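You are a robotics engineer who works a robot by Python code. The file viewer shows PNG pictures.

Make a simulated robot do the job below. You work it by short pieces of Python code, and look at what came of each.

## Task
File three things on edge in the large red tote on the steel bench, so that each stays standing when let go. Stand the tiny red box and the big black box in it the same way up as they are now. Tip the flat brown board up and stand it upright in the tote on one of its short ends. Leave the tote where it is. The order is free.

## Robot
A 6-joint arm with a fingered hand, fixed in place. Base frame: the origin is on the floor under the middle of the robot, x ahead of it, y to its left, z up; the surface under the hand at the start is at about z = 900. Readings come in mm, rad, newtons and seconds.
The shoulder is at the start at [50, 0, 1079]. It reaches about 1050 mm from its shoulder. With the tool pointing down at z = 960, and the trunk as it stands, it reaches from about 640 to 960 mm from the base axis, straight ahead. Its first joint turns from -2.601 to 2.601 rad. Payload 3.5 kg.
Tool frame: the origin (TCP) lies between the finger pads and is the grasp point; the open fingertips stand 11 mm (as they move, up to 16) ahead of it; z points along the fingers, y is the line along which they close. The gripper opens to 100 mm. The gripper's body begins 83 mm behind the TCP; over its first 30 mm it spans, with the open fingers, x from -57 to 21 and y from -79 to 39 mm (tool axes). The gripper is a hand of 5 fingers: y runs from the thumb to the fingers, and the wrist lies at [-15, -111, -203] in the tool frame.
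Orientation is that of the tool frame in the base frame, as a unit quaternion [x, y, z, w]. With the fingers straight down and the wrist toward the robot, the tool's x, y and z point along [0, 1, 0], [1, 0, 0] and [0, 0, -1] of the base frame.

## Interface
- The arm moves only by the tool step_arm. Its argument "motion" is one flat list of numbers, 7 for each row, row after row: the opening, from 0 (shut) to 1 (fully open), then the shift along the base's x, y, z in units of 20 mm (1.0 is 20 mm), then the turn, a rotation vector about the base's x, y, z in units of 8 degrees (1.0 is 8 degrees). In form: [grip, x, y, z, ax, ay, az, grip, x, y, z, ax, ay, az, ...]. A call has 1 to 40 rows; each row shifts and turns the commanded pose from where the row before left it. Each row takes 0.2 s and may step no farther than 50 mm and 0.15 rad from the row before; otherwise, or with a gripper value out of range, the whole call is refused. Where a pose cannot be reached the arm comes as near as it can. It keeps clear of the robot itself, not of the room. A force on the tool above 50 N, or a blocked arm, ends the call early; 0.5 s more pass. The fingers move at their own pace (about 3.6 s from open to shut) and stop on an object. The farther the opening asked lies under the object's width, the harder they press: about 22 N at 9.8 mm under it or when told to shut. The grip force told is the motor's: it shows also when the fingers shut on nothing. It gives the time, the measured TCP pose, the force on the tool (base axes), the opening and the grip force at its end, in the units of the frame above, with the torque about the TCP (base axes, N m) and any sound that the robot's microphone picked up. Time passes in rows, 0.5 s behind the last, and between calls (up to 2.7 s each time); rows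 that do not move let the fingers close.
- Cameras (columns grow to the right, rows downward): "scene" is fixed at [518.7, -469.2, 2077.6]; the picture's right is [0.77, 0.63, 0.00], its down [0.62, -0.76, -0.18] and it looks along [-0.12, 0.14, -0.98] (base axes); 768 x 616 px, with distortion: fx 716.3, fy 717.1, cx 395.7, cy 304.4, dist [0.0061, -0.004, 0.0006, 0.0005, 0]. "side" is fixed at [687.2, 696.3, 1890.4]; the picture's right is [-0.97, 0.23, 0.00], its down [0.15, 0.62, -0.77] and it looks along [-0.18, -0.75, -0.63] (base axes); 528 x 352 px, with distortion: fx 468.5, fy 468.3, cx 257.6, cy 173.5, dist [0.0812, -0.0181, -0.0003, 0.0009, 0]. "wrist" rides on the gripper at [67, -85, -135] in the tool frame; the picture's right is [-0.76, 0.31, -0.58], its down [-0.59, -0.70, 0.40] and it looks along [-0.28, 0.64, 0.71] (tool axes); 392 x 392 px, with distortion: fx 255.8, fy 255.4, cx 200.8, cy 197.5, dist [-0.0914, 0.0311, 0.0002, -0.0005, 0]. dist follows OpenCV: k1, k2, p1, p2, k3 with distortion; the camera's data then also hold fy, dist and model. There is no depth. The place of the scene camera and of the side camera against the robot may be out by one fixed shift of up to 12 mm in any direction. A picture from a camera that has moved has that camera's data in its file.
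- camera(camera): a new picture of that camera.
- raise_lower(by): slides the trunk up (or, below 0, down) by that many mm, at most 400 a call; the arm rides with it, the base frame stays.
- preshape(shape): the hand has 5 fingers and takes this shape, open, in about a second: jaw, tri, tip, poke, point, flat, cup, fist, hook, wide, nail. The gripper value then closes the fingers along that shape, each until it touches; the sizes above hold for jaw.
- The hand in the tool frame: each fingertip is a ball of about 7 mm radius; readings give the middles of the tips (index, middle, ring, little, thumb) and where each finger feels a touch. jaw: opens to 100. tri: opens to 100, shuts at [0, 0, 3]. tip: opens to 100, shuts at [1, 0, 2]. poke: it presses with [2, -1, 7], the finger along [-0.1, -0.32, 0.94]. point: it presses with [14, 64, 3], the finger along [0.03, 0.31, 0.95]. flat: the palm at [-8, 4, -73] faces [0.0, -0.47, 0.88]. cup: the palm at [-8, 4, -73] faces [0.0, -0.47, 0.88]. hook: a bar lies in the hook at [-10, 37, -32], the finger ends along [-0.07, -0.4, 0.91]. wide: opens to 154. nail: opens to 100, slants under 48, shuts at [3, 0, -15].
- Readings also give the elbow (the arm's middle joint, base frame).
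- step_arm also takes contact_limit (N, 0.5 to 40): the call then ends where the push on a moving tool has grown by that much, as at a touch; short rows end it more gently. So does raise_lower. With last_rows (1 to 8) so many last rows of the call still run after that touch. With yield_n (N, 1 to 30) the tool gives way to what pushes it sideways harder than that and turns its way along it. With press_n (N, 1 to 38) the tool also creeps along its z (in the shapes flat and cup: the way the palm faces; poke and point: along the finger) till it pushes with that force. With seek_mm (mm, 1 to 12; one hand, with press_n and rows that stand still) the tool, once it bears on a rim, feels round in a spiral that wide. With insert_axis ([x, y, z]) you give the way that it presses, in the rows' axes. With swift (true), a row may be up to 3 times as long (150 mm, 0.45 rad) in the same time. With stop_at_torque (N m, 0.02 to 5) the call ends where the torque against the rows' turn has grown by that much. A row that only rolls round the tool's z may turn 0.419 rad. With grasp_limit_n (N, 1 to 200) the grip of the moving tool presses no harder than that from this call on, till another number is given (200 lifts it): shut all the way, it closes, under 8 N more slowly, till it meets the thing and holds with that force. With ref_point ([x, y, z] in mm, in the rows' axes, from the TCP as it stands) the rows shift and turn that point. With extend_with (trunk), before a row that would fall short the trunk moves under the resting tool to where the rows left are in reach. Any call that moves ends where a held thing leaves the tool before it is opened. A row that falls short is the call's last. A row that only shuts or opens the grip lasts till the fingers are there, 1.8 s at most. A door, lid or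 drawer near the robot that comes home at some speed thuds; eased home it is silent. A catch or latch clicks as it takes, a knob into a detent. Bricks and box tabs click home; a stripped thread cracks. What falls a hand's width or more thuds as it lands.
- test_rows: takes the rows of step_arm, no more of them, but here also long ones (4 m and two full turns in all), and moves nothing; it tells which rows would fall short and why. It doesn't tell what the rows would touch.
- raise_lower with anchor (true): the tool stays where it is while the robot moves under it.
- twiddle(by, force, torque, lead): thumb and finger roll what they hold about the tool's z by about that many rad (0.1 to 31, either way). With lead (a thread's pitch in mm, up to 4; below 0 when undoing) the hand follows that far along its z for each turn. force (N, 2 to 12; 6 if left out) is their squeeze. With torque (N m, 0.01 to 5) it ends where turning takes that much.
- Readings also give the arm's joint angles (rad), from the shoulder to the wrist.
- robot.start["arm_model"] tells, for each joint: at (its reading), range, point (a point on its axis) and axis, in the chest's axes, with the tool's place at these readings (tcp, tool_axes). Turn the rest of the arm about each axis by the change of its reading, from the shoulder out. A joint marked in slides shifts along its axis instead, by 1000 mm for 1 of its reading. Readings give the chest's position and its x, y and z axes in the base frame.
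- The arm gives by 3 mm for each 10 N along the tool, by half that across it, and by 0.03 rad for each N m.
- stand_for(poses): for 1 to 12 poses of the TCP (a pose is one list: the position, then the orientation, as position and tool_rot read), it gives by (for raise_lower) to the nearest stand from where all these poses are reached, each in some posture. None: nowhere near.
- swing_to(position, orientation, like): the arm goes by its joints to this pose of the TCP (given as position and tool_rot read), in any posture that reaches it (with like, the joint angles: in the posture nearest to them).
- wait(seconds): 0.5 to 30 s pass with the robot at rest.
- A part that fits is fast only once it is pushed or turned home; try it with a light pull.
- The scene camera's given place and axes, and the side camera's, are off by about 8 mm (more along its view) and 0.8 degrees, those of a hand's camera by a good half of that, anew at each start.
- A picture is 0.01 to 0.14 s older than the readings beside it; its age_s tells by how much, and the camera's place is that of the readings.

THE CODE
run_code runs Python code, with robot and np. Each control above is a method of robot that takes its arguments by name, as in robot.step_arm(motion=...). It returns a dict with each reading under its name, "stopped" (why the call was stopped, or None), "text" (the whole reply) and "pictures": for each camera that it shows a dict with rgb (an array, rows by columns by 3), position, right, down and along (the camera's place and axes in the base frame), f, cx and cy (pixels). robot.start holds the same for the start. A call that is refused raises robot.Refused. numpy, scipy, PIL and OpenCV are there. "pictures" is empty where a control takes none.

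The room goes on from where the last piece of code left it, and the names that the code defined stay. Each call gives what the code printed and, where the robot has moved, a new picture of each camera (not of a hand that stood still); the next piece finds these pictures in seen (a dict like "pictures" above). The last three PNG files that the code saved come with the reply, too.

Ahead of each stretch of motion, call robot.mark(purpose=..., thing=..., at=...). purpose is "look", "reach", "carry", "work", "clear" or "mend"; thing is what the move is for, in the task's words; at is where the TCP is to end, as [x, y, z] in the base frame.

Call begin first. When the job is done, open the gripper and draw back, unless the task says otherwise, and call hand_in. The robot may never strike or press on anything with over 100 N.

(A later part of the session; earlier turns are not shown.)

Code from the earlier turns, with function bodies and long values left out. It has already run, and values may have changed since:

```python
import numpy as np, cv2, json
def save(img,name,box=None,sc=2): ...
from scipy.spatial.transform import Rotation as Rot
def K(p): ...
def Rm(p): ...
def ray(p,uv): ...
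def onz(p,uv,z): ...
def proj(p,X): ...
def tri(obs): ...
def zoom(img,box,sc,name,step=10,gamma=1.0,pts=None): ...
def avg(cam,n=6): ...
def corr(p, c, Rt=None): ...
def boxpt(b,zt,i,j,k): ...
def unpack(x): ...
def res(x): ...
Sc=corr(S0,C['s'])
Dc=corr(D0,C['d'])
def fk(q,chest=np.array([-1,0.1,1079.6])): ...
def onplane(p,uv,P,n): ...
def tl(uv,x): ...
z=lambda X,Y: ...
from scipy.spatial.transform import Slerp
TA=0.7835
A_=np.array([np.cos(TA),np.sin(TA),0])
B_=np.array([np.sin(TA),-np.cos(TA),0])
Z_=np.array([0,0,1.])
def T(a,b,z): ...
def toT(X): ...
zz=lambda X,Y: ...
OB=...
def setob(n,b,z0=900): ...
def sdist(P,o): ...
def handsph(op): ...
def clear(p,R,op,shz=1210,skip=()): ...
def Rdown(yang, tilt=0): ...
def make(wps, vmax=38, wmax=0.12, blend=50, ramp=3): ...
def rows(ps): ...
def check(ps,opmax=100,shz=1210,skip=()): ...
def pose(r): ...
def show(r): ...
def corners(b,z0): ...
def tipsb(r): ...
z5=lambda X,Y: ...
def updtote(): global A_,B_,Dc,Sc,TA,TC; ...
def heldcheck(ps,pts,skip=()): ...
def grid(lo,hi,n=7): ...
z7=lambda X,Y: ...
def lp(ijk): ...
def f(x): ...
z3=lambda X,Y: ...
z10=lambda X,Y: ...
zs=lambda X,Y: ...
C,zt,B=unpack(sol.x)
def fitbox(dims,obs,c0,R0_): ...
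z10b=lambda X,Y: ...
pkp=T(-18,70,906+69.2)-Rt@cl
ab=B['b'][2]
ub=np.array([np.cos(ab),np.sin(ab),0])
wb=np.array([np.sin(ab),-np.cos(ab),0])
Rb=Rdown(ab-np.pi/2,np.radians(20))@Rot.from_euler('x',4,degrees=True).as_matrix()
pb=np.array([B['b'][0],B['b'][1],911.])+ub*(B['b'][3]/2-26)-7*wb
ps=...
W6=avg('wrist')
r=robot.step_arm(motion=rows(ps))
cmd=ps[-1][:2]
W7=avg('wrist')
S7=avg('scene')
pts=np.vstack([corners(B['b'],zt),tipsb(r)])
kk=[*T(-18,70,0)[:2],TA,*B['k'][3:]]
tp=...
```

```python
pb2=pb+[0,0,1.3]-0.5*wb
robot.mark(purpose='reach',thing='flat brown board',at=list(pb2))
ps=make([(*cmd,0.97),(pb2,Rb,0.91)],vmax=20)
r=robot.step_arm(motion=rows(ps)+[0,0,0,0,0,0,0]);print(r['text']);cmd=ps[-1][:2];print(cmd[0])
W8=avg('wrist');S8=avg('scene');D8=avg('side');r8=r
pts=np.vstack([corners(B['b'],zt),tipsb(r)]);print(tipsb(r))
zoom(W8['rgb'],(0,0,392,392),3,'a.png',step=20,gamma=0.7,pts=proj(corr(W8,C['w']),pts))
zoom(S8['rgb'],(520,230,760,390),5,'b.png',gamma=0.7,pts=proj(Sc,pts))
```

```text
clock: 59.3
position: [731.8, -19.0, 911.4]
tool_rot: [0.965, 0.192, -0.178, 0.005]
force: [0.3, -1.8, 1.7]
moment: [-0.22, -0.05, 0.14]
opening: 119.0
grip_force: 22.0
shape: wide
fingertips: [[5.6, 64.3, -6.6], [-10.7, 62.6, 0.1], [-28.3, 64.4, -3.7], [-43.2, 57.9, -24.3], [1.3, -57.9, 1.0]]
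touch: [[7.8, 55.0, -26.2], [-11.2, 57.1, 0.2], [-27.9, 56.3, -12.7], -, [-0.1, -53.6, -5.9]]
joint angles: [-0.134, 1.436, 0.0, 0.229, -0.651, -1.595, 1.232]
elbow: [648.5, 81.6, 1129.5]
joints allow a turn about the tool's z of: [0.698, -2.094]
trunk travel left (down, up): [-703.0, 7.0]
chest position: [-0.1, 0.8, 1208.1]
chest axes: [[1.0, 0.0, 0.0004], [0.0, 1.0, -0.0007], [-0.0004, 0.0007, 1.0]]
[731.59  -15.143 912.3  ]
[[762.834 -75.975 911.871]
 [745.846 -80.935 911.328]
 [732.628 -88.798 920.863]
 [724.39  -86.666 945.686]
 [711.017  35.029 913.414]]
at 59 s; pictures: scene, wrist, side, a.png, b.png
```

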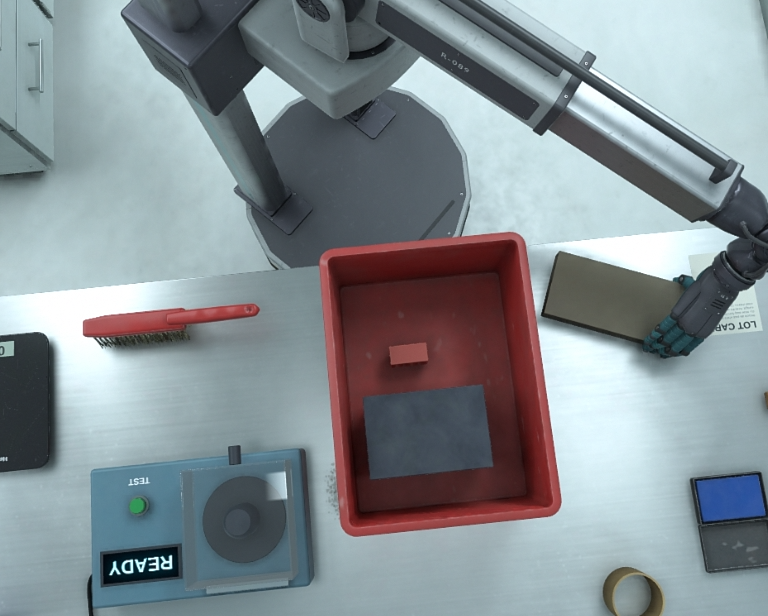

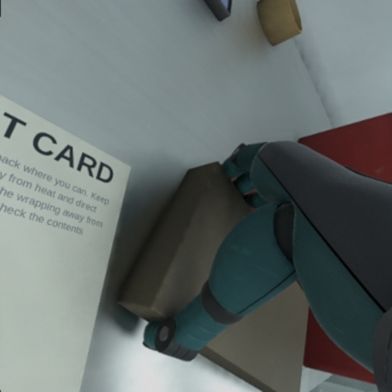

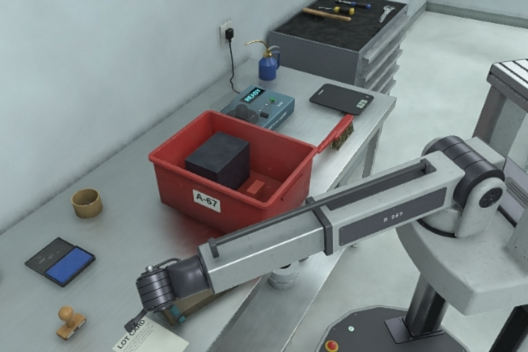

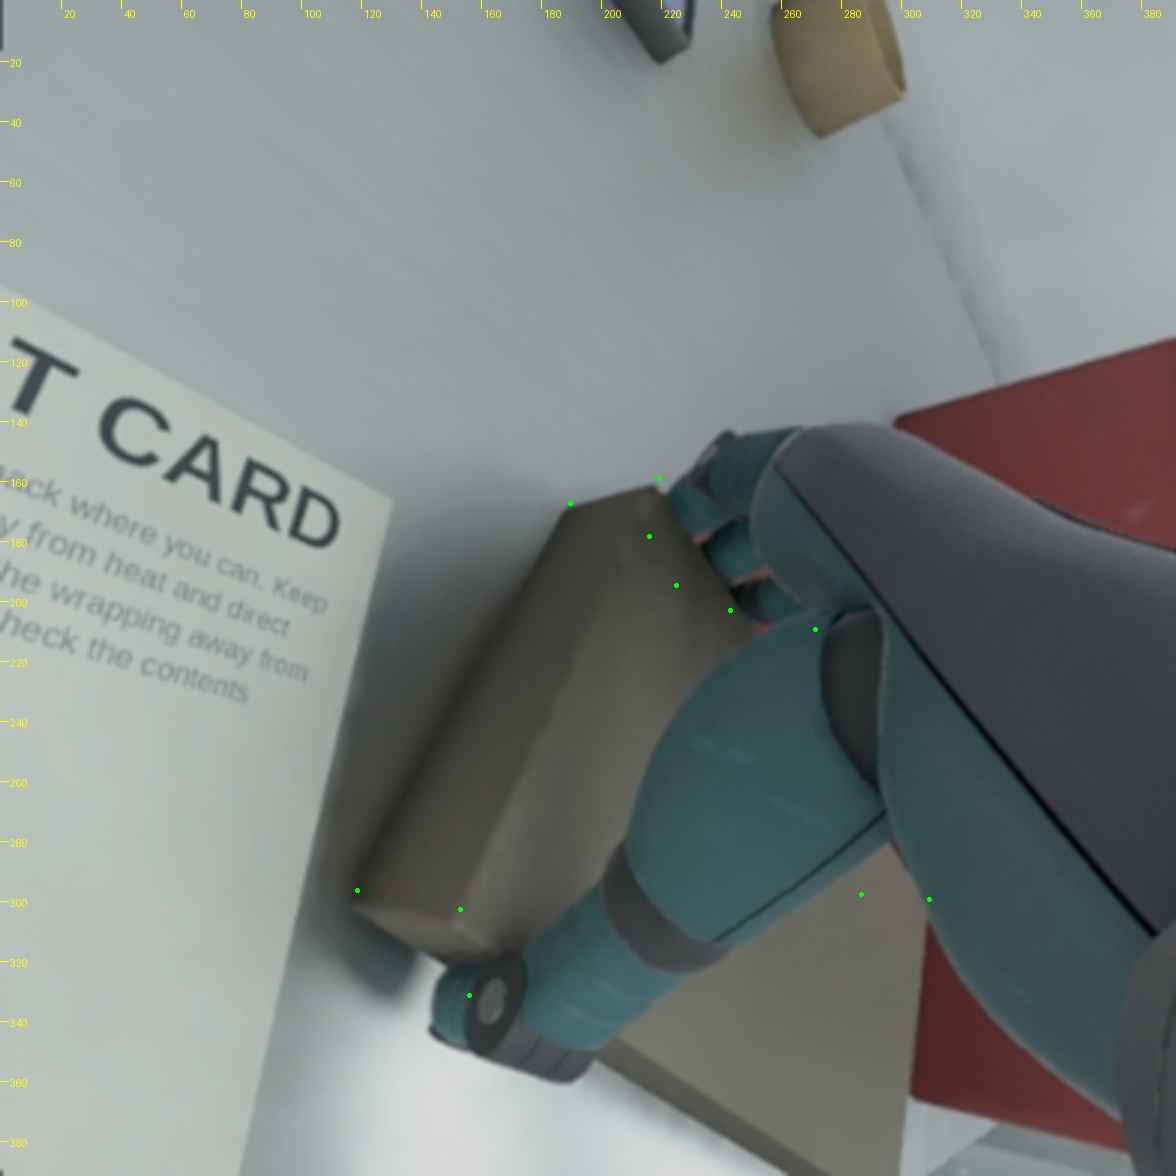

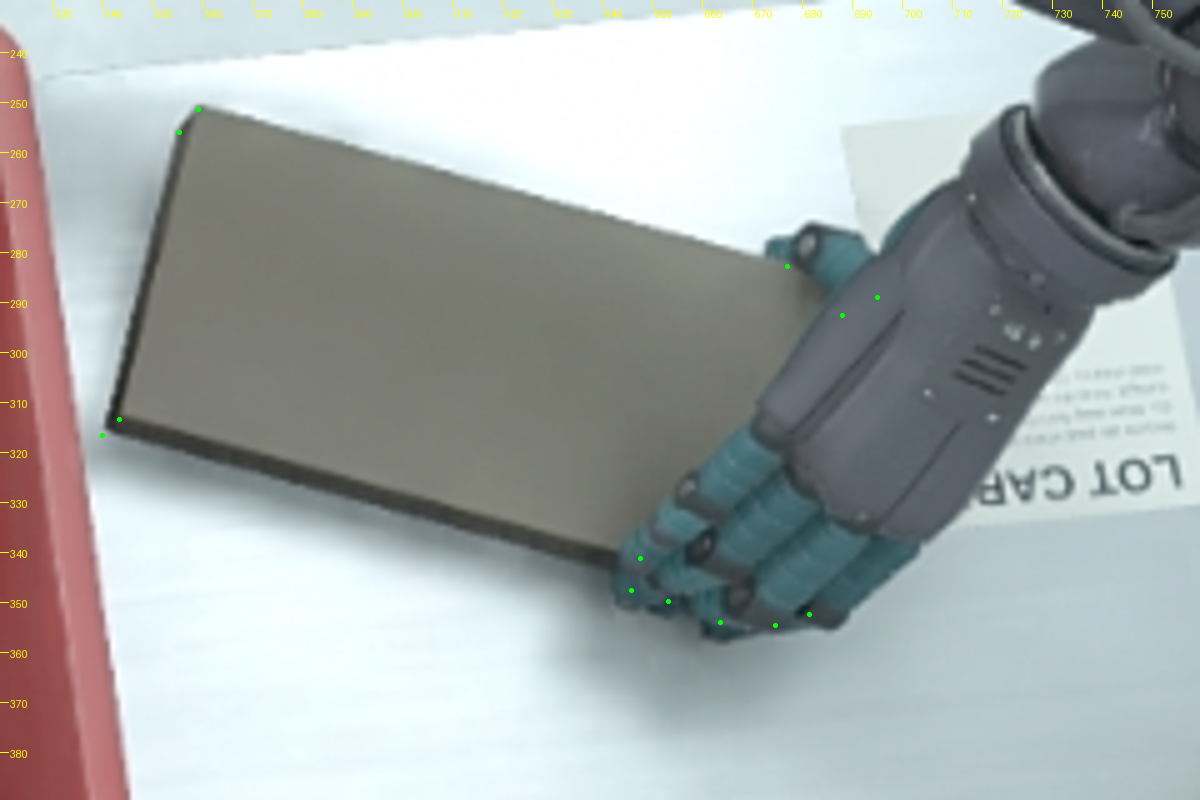

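```python
p8,R8=pose(r8)
cb0=np.array([B['b'][0],B['b'][1],zt+B['b'][5]/2])-1.5*wb;Rb0=Rot.from_euler('z',ab).as_matrix()
bl=cmd[1].T@(cb0-cmd[0]);Rbl=cmd[1].T@Rb0;dims=B['b'][3:]
piv=cb0-ub*dims[0]/2-Z_*dims[2]/2
def tipped(al):
    Q=Rot.from_rotvec(wb*al).as_matrix();d=Q@(cmd[0]-piv)
    f=al/np.radians(45)
    return (np.r_[cmd[0][:2],piv[2]+d[2]+3*f]+ub*12*f,Q@cmd[1],0)
ps=[tipped(np.radians(a)) for a in (0,2,6,11.5,17.5,23.5,29.5,35.5,40.5,43.8,45)]
check([(a,b,1.2) for a,b,c in ps],shz=1208,skip=('b',))
bp=grid(-dims/2,dims/2,13)
heldcheck(ps,bp@Rbl.T+bl,skip=('b',));print(ps[-1])
t=robot.test_rows(motion=rows(ps));print(t['text'])
if 'every row is in reach' in t['text'] and ps[-1][0][2]>1000:
    robot.mark(purpose='work',thing='flat brown board',at=list(ps[-1][0]))
    r=robot.step_arm(motion=rows(ps));print(r['text']);cmd=ps[-1][:2]
    W9=avg('wrist');S9=avg('scene');D9=avg('side');r9=r
    def bcorn(p,R): return (grid(-dims/2,dims/2,2)@Rbl.T+bl)@R.T+p
    pts=bcorn(*cmd)
    zoom(W9['rgb'],(0,0,392,392),3,'a.png',step=20,gamma=0.7,pts=proj(corr(W9,C['w']),pts))
    zoom(S9['rgb'],(560,230,768,390),5,'b.png',gamma=0.7,pts=proj(Sc,pts))
    zoom(D9['rgb'],(110,170,270,320),7,'c.png',gamma=0.7,pts=proj(Dc,pts))
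```

```text
10 rows; min clear {'bench': -2, 'wl': 128, 'wr': 288, 'wn': 128, 'wf': 275, 'r': 340, 'k': 265} L 563 709 bend 62 92
held {'bench': 1, 'wl': 44, 'wr': 330, 'wn': 72, 'wf': 281, 'r': 199, 'k': 170}
(array([ 742.621,  -10.42 , 1055.251]), array([[ 0.833,  0.42 ,  0.36 ],
       [ 0.357, -0.905,  0.23 ],
       [ 0.423, -0.063, -0.904]]), 0)
every row is in reach
fingertips at the last pose, as now bent (base frame): [[772.0, -70.0, 1059.0], [759.0, -72.0, 1046.0], [745.0, -81.0, 1042.0], [722.0, -85.0, 1054.0], [719.0, 41.0, 1058.0]]
clock: 61.6
position: [741.1, -13.6, 1055.4]
tool_rot: [0.955, 0.203, 0.204, -0.077]
force: [-0.2, 0.3, -2.2]
moment: [0.04, -0.15, -0.01]
opening: 114.9
grip_force: 21.8
shape: wide
fingertips: [[5.2, 64.3, -6.1], [-10.9, 61.2, 0.9], [-27.4, 62.5, -2.6], [-43.2, 57.9, -24.3], [0.3, -60.1, 0.8]]
touch: [[7.8, 54.2, -25.1], [-10.0, 55.8, 0.9], [-28.0, 54.6, -11.2], -, [0.9, -55.1, -4.1]]
joint angles: [-0.063, 1.625, 0.0, 0.082, -0.463, -1.079, 1.466]
elbow: [507.4, 29.9, 1234.4]
joints allow a turn about the tool's z of: [1.92, -4.014]
trunk travel left (down, up): [-703.0, 7.0]
chest position: [-0.1, 0.8, 1208.1]
chest axes: [[1.0, 0.0, 0.0004], [0.0, 1.0, -0.0006], [-0.0004, 0.0006, 1.0]]
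at 62 s; pictures: scene, wrist, side, a.png, b.png, c.png
```

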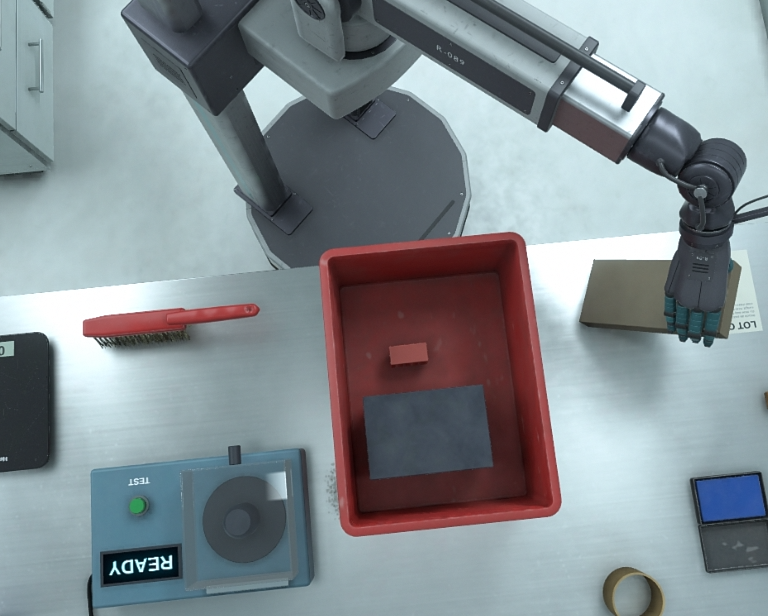

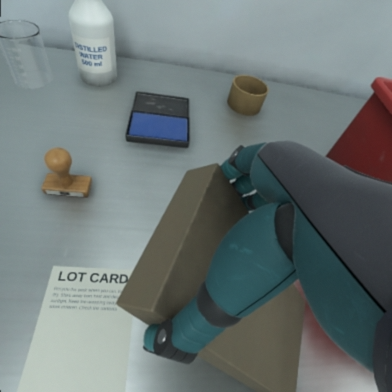

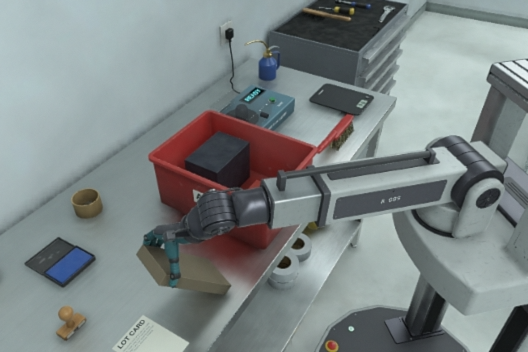

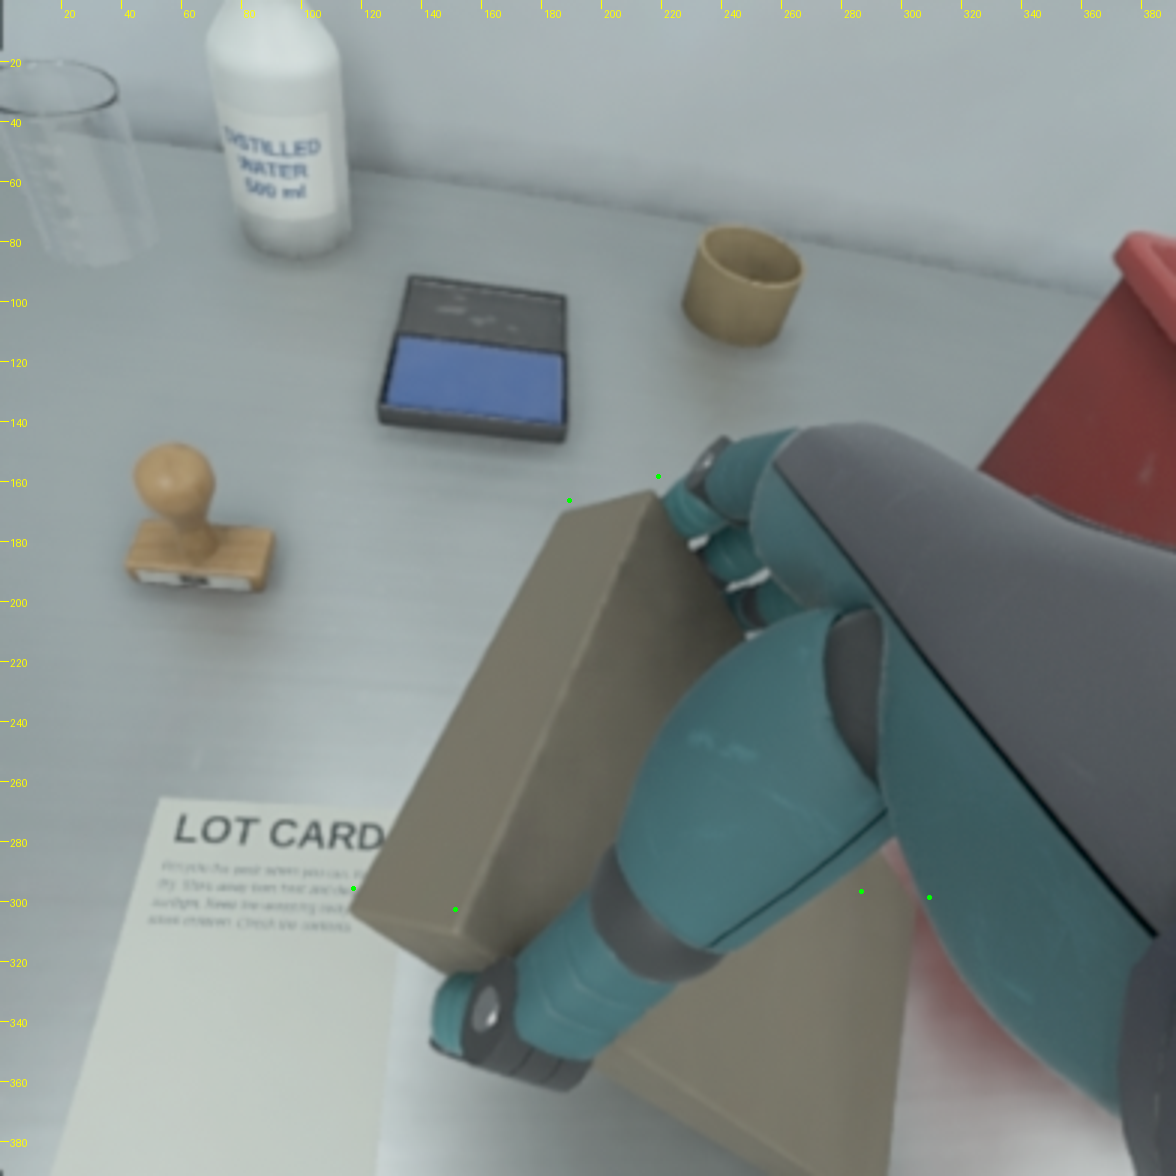

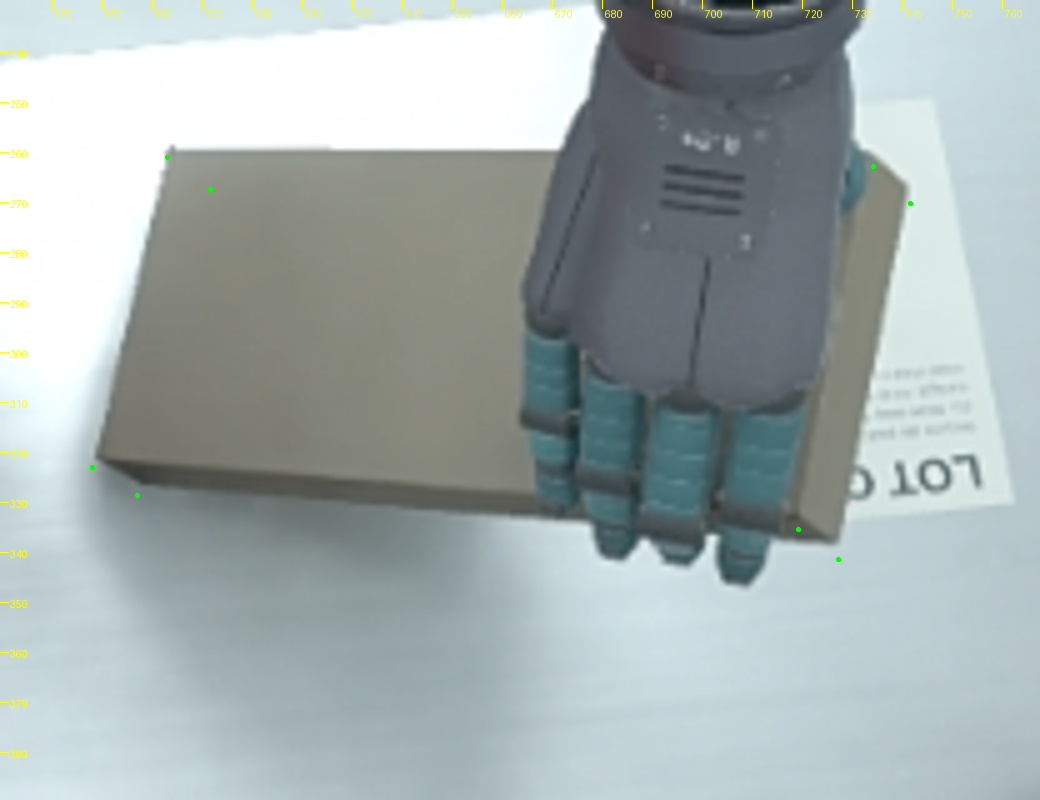

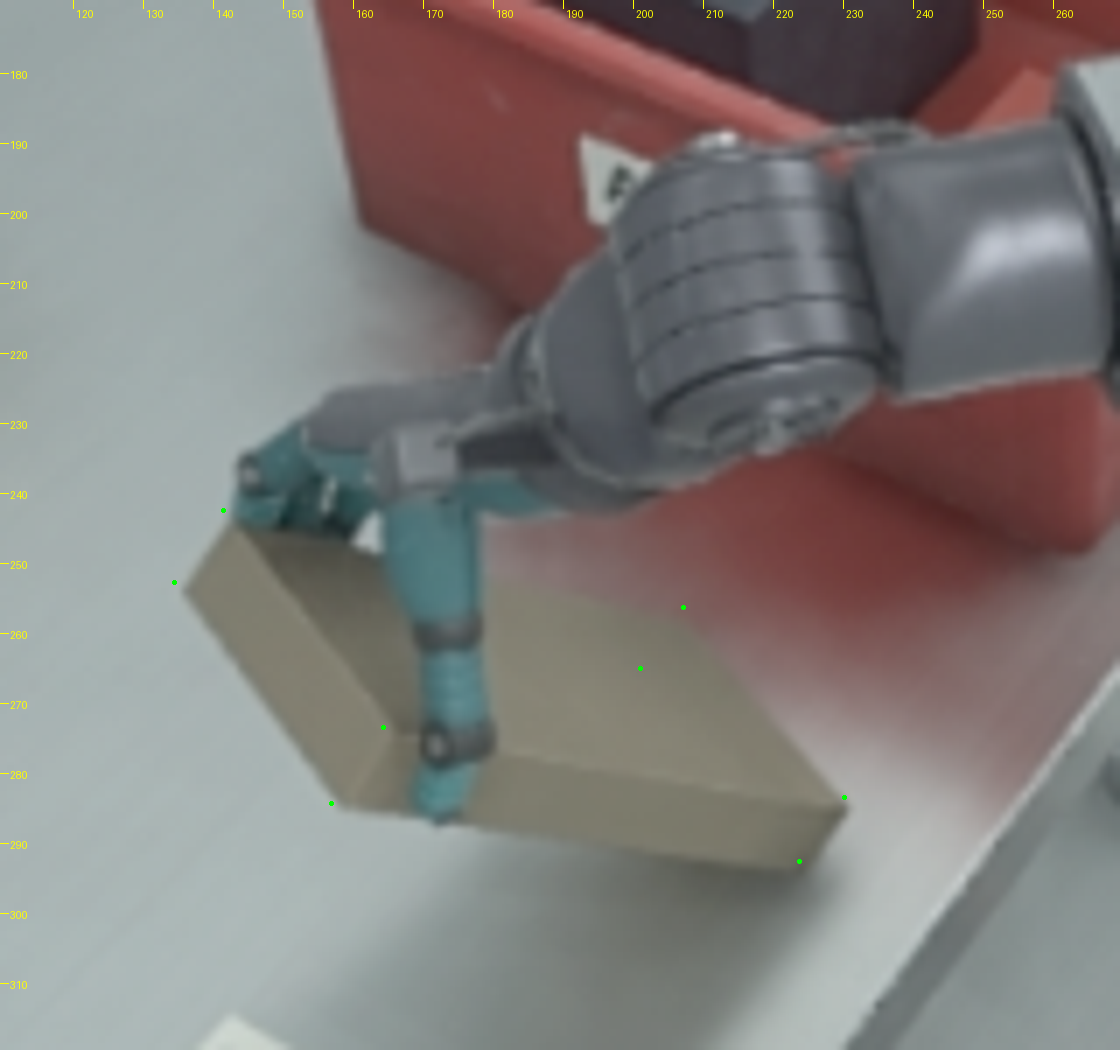

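```python
w=corr(W9,C['w']);zs9=lambda X,Y:(560+X/5-.5,230+Y/5-.5);zd9=lambda X,Y:(110+X/7-.5,170+Y/7-.5)
c9,R9b=fitbox(dims,[(w,(1,-1,-1),z3(561,514)),(w,(1,-1,1),z3(653,489)),(w,(1,1,-1),z3(348,910)),(w,(1,1,1),z3(453,932)),
(Sc,(-1,1,1),zs9(171,149)),(Sc,(-1,-1,1),zs9(95,457)),(Sc,(-1,-1,-1),zs9(141,485)),(Sc,(1,-1,-1),zs9(838,545)),(Sc,(1,1,-1),zs9(910,188)),
(Dc,(1,-1,-1),zd9(182,592)),(Dc,(1,1,-1),zd9(340,809)),(Dc,(-1,1,1),zd9(850,806)),(Dc,(-1,1,-1),zd9(803,872))],cmd[0]+cmd[1]@bl,cmd[1]@Rbl)
p,R=pose(r9);print(np.degrees(Rot.from_matrix(R@cmd[1].T).as_rotvec()),p-cmd[0])
bl=cmd[1].T@(c9-cmd[0]);Rbl=cmd[1].T@R9b;print(bl)
Rup=np.array([Z_,-B_,-A_]).T;print(np.linalg.det(Rup))
Rt=Rup@Rbl.T;cgoal=T(100.5,70,906+dims[0]/2);pbp=cgoal-Rt@bl;print(pbp,toT(pbp))
sl=Slerp([0,1],Rot.from_matrix([cmd[1],Rt]))
hov=pbp+[0,0,205]
ps=make([(*cmd,0),(np.array([755,-120,1200.]),sl(0.55).as_matrix(),0),(hov+A_*95-B_*10+[0,0,15],Rt,0),(hov,Rt,0)],vmax=30,wmax=0.09,blend=50)
check([(a,b,1.2) for a,b,c in ps],shz=1208,skip=('b',))
heldcheck(ps,bp@Rbl.T+bl,skip=('b',))
t=robot.test_rows(motion=rows(ps));print(t['text'])
```

```text
res [ 0.5 -0.1 -0.   0.1 -0.2  0.2  0.   0.1 -0.3 -0.3  0.3  0.4  0.2 -0.
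  0.2  0.6 -0.   0.3 -0.3  0.   0.   0.1  0.2  0.1  0.4 -0. ] rot [ 0.952 -0.047  0.658]
[-0.003  0.139 -0.05 ] [-1.521 -3.18   0.149]
[-84.509   4.081  27.934]
0.9999999999999998
[ 623.645 -334.641 1109.285] [ 103.641   67.711 1109.285]
19 rows; min clear {'bench': 131, 'wl': 134, 'wr': 177, 'wn': 134, 'wf': 179, 'r': 337, 'k': 228} L 540 567 bend 48 66
held {'bench': 6, 'wl': 30, 'wr': 223, 'wn': 133, 'wf': 65, 'r': 191, 'k': 69}
every row is in reach
fingertips at the last pose, as now bent (base frame): [[669.0, -382.0, 1320.0], [667.0, -379.0, 1302.0], [661.0, -387.0, 1287.0], [641.0, -402.0, 1281.0], [580.0, -295.0, 1315.0]]
at 62 s; pictures: scene, wrist, side
```

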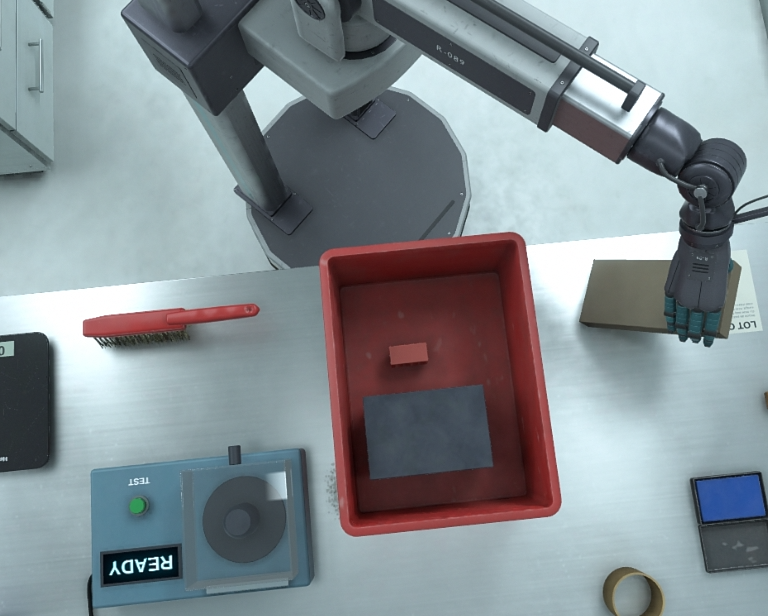

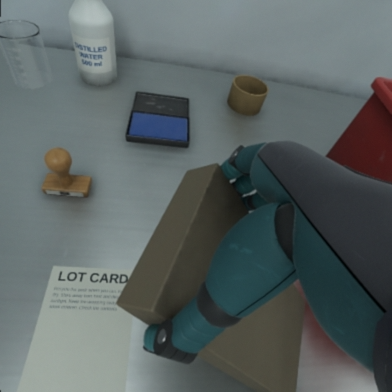

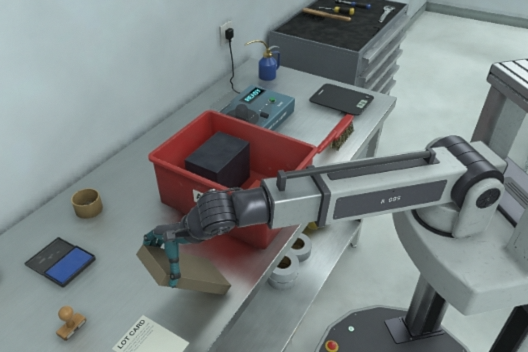

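```python
robot.mark(purpose='carry',thing='flat brown board',at=list(pbp))
r=robot.step_arm(motion=rows(ps));print(r['text']);cmd=ps[-1][:2];print(cmd[0])
Wa=avg('wrist');Sa=avg('scene');Da=avg('side');ra=r
pts=bcorn(*cmd)
zoom(Wa['rgb'],(0,0,392,392),3,'a.png',step=20,gamma=0.7,pts=proj(corr(Wa,C['w']),pts))
zoom(Sa['rgb'],(470,330,610,490),7,'b.png',gamma=0.7,pts=proj(Sc,pts))
zoom(Da['rgb'],(140,70,240,190),10,'c.png',gamma=0.7,pts=proj(Dc,pts))
```

```text
clock: 66.4
position: [624.1, -335.5, 1314.4]
tool_rot: [0.754, 0.326, 0.517, -0.239]
force: [0.8, 0.1, -4.0]
moment: [-0.02, 0.04, 0.03]
opening: 115.1
grip_force: 21.6
shape: wide
fingertips: [[6.2, 65.1, -6.3], [-11.8, 62.3, 0.7], [-27.4, 62.5, -2.6], [-43.2, 57.9, -24.3], [-0.3, -59.4, 2.4]]
touch: [[6.6, 54.9, -24.5], [-11.9, 55.3, -14.9], [-27.9, 56.3, -6.6], -, [-0.3, -53.9, -3.3]]
joint angles: [0.843, 1.868, 0.0, 0.089, 1.079, -1.154, 0.288]
elbow: [346.8, -335.4, 1344.7]
joints allow a turn about the tool's z of: [1.571, -1.222]
trunk travel left (down, up): [-703.0, 7.0]
chest position: [-1.2, -0.5, 1208.3]
chest axes: [[1.0, 0.0, 0.0007], [0.0, 1.0, 0.0004], [-0.0007, -0.0004, 1.0]]
[ 623.645 -334.641 1314.285]
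at 66 s; pictures: scene, wrist, side, a.png, b.png, c.png
```

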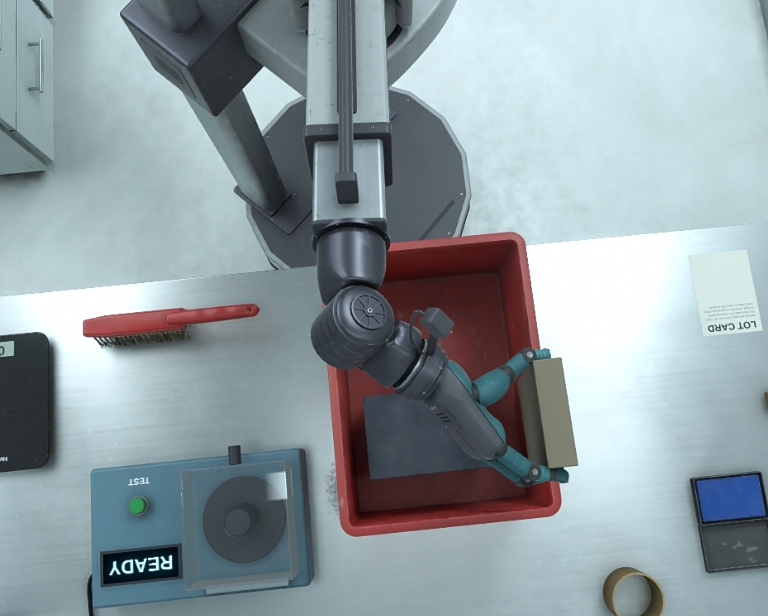

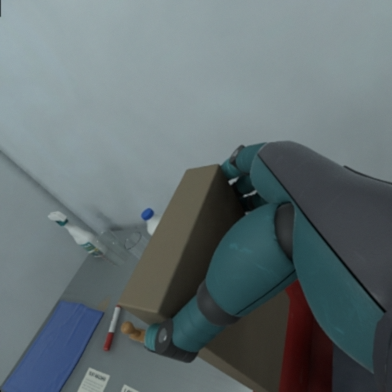

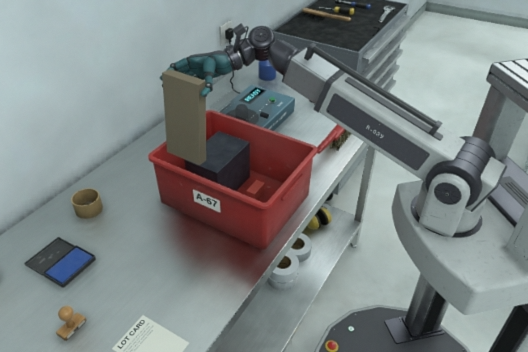

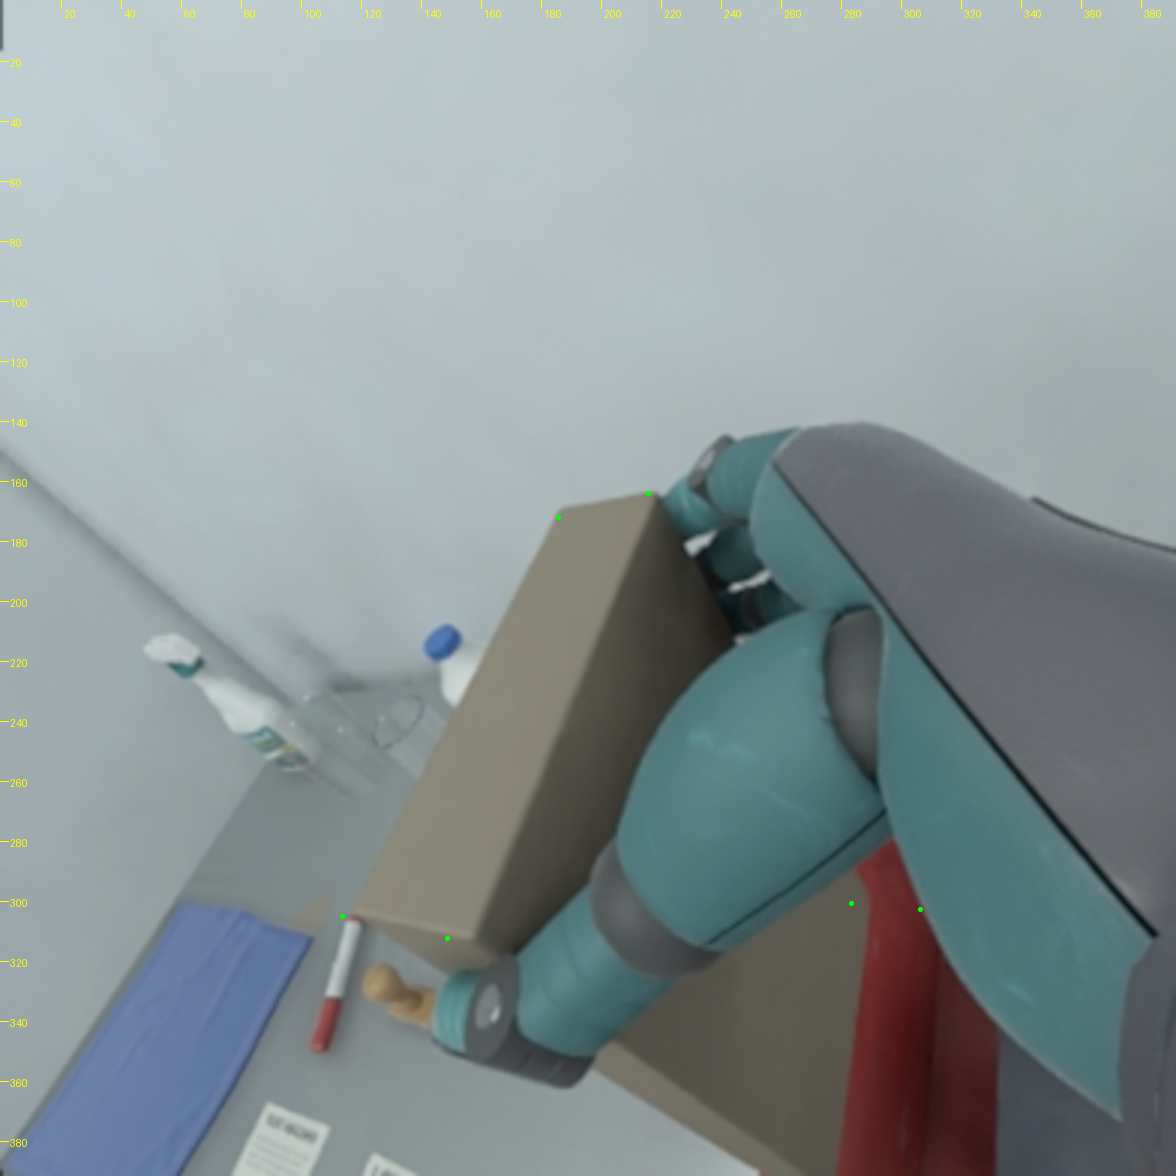

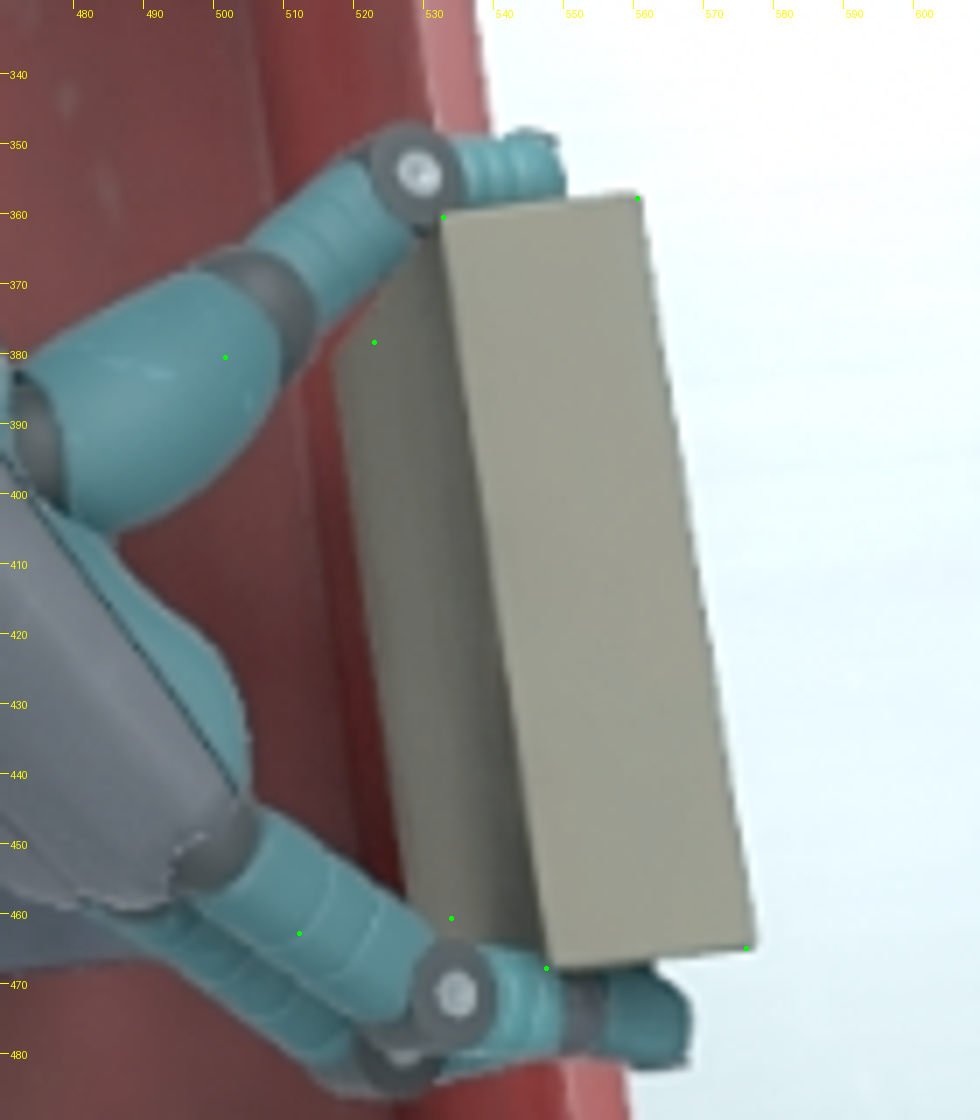

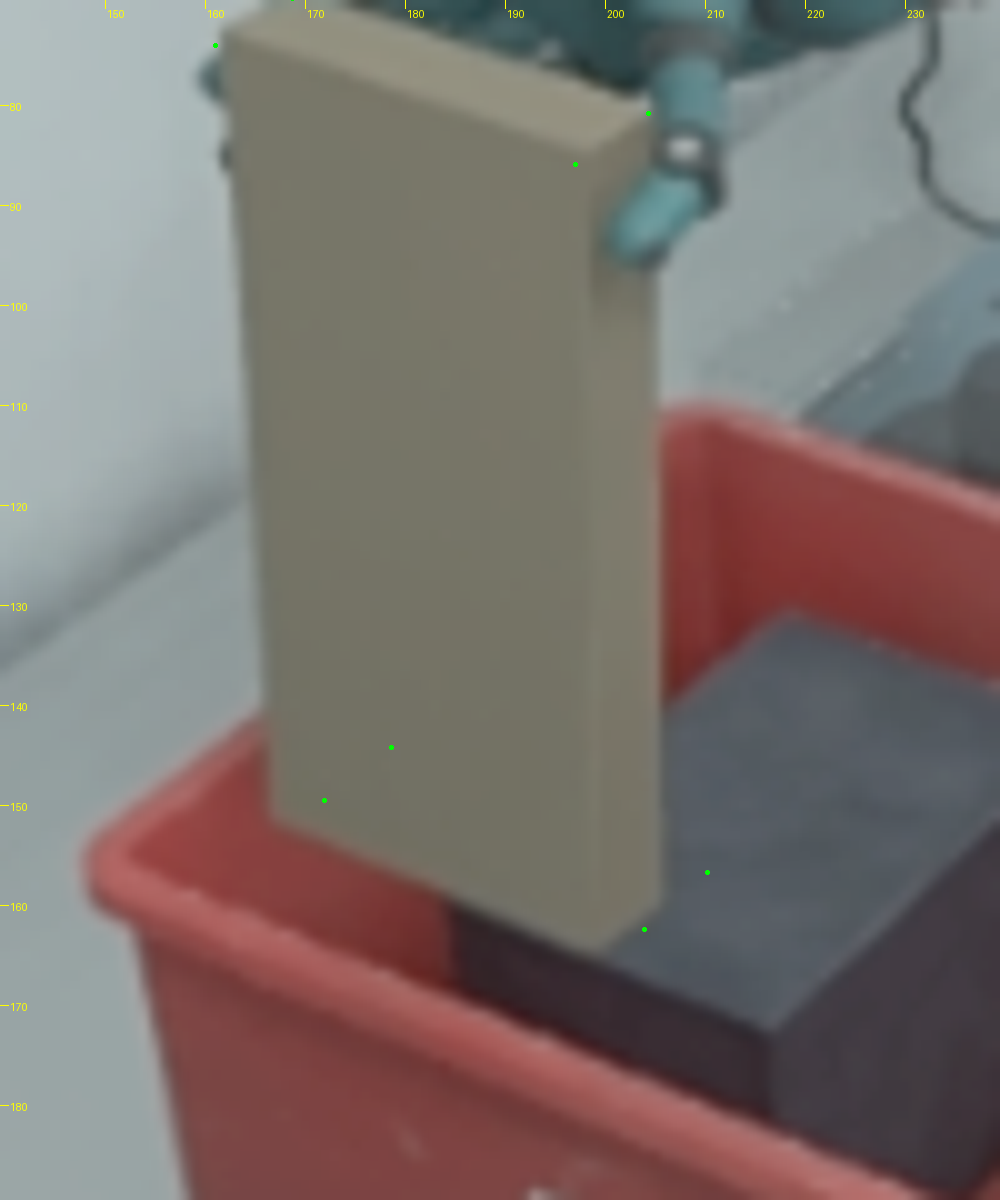

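```python
w=corr(Wa,C['w']);zsa=lambda X,Y:(470+X/7-.5,330+Y/7-.5);zda=lambda X,Y:(140+X/10-.5,70+Y/10-.5)
ca,Rab=fitbox(dims,[(w,(1,-1,-1),z3(562,510)),(w,(1,-1,1),z3(656,490)),(w,(1,1,-1),z3(352,910)),(w,(1,1,1),z3(463,936)),(w,(-1,-1,1),z3(871,899)),
(Sc,(1,1,1),zsa(440,213)),(Sc,(1,1,-1),zsa(640,192)),(Sc,(1,-1,-1),zsa(758,947)),(Sc,(1,-1,1),zsa(553,969)),(Sc,(-1,1,1),zsa(332,353)),
(Dc,(1,-1,-1),zda(220,33)),(Dc,(1,1,-1),zda(586,153)),(Dc,(-1,1,-1),zda(597,953)),(Dc,(-1,1,1),zda(664,897)),(Dc,(-1,-1,-1),zda(270,820))],cmd[0]+cmd[1]@bl,cmd[1]@Rbl)
p,R=pose(ra);print(np.degrees(Rot.from_matrix(R@cmd[1].T).as_rotvec()),p-cmd[0])
print('long axis in tote frame',np.degrees([Rab[:,0]@A_,Rab[:,0]@B_]),toT(ca))
bl=cmd[1].T@(ca-cmd[0]);Rbl=cmd[1].T@Rab;print(bl)
Rt=Rup@Rbl.T;cgoal=T(100.5,70,906+dims[0]/2);pbp=cgoal-Rt@bl;print(pbp,toT(pbp))
half=Slerp([0,1],Rot.from_matrix([cmd[1],Rt]))(0.5).as_matrix()
ps=[(*cmd,0),((cmd[0]+pbp+[0,0,195])/2,half,0),(pbp+[0,0,190],Rt,0)]+[(pbp+[0,0,h],Rt,0) for h in (175,158,142,130,125)]
check([(a,b,1.2) for a,b,c in ps],shz=1208,skip=('b',))
heldcheck(ps,bp@Rbl.T+bl,skip=('b',))
print(clear(pbp,Rt,145,1208,skip=('b',)))
```

```text
res [-1.6  0.1 -1.   1.  -2.1  0.2 -0.1  0.5  0.3  0.4 -0.9  1.9 -1.4  1.6
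 -1.6  1.1 -1.3  1.  -0.7  0.9 -0.6  0.5 -1.   0.5 -0.4  0.6 -0.6  1.3
 -0.1  0.8] rot [ 3.458 -3.931  0.497]
[-0.054  0.168  0.   ] [ 0.455 -0.859  0.115]
long axis in tote frame [-5.219 -0.313] [ 109.999   71.545 1225.791]
[-80.701   6.056  36.565]
[ 621.928 -334.88  1108.996] [ 102.258   66.666 1108.996]
7 rows; min clear {'bench': 294, 'wl': 122, 'wr': 141, 'wn': 140, 'wf': 120, 'r': 287, 'k': 150} L 550 567 bend 63 67
held {'bench': 131, 'wl': 20, 'wr': 221, 'wn': 200, 'wf': 60, 'r': 131, 'k': 17}
({'bench': 169, 'wl': 25, 'wr': 61, 'wn': 60, 'wf': 23, 'r': 166, 'k': 30}, 541, 57)
at 66 s; pictures: none, as the robot has not moved
```

```python
ps=[(*cmd,0),((cmd[0]+pbp+[0,0,195])/2,half,0),(pbp+[0,0,190],Rt,0)]+[(pbp+[0,0,h],Rt,0) for h in (174,154,131,107,84,62,43,28,17,10,8)]
r=robot.step_arm(motion=rows(ps));print(r['text']);cmd=ps[-1][:2];print(cmd[0])
Wb=avg('wrist');Sb=avg('scene');Db=avg('side');rb=r
pts=bcorn(*cmd)
zoom(Wb['rgb'],(0,0,392,392),3,'a.png',step=20,gamma=0.7,pts=proj(corr(Wb,C['w']),pts))
zoom(Sb['rgb'],(440,350,570,490),8,'b.png',gamma=0.6,pts=proj(Sc,pts))
zoom(Db['rgb'],(140,110,240,210),10,'c.png',gamma=0.7,pts=proj(Dc,pts))
```

```text
clock: 69.3
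position: [621.1, -337.0, 1117.1]
tool_rot: [0.779, 0.328, 0.483, -0.228]
force: [-0.2, 0.6, -5.1]
moment: [0.04, 0.06, 0.02]
opening: 116.8
grip_force: 22.0
shape: wide
fingertips: [[6.4, 64.2, -7.4], [-11.8, 62.3, 0.7], [-27.4, 62.5, -2.6], [-43.2, 57.9, -24.3], [-0.3, -59.4, 2.4]]
touch: [[7.6, 54.6, -24.6], [-10.8, 55.7, -14.9], [-28.7, 57.0, -5.1], -, [-0.6, -54.0, -3.1]]
joint angles: [0.834, 1.546, 0.0, 0.063, 1.143, -1.007, -0.031]
elbow: [346.5, -327.8, 1197.2]
joints allow a turn about the tool's z of: [2.094, -1.222]
trunk travel left (down, up): [-703.0, 7.0]
chest position: [-1.2, -0.5, 1208.3]
chest axes: [[1.0, 0.0, 0.0007], [0.0, 1.0, 0.0004], [-0.0007, -0.0004, 1.0]]
[ 621.928 -334.88  1116.996]
at 69 s; pictures: scene, wrist, side, a.png, b.png, c.png
```

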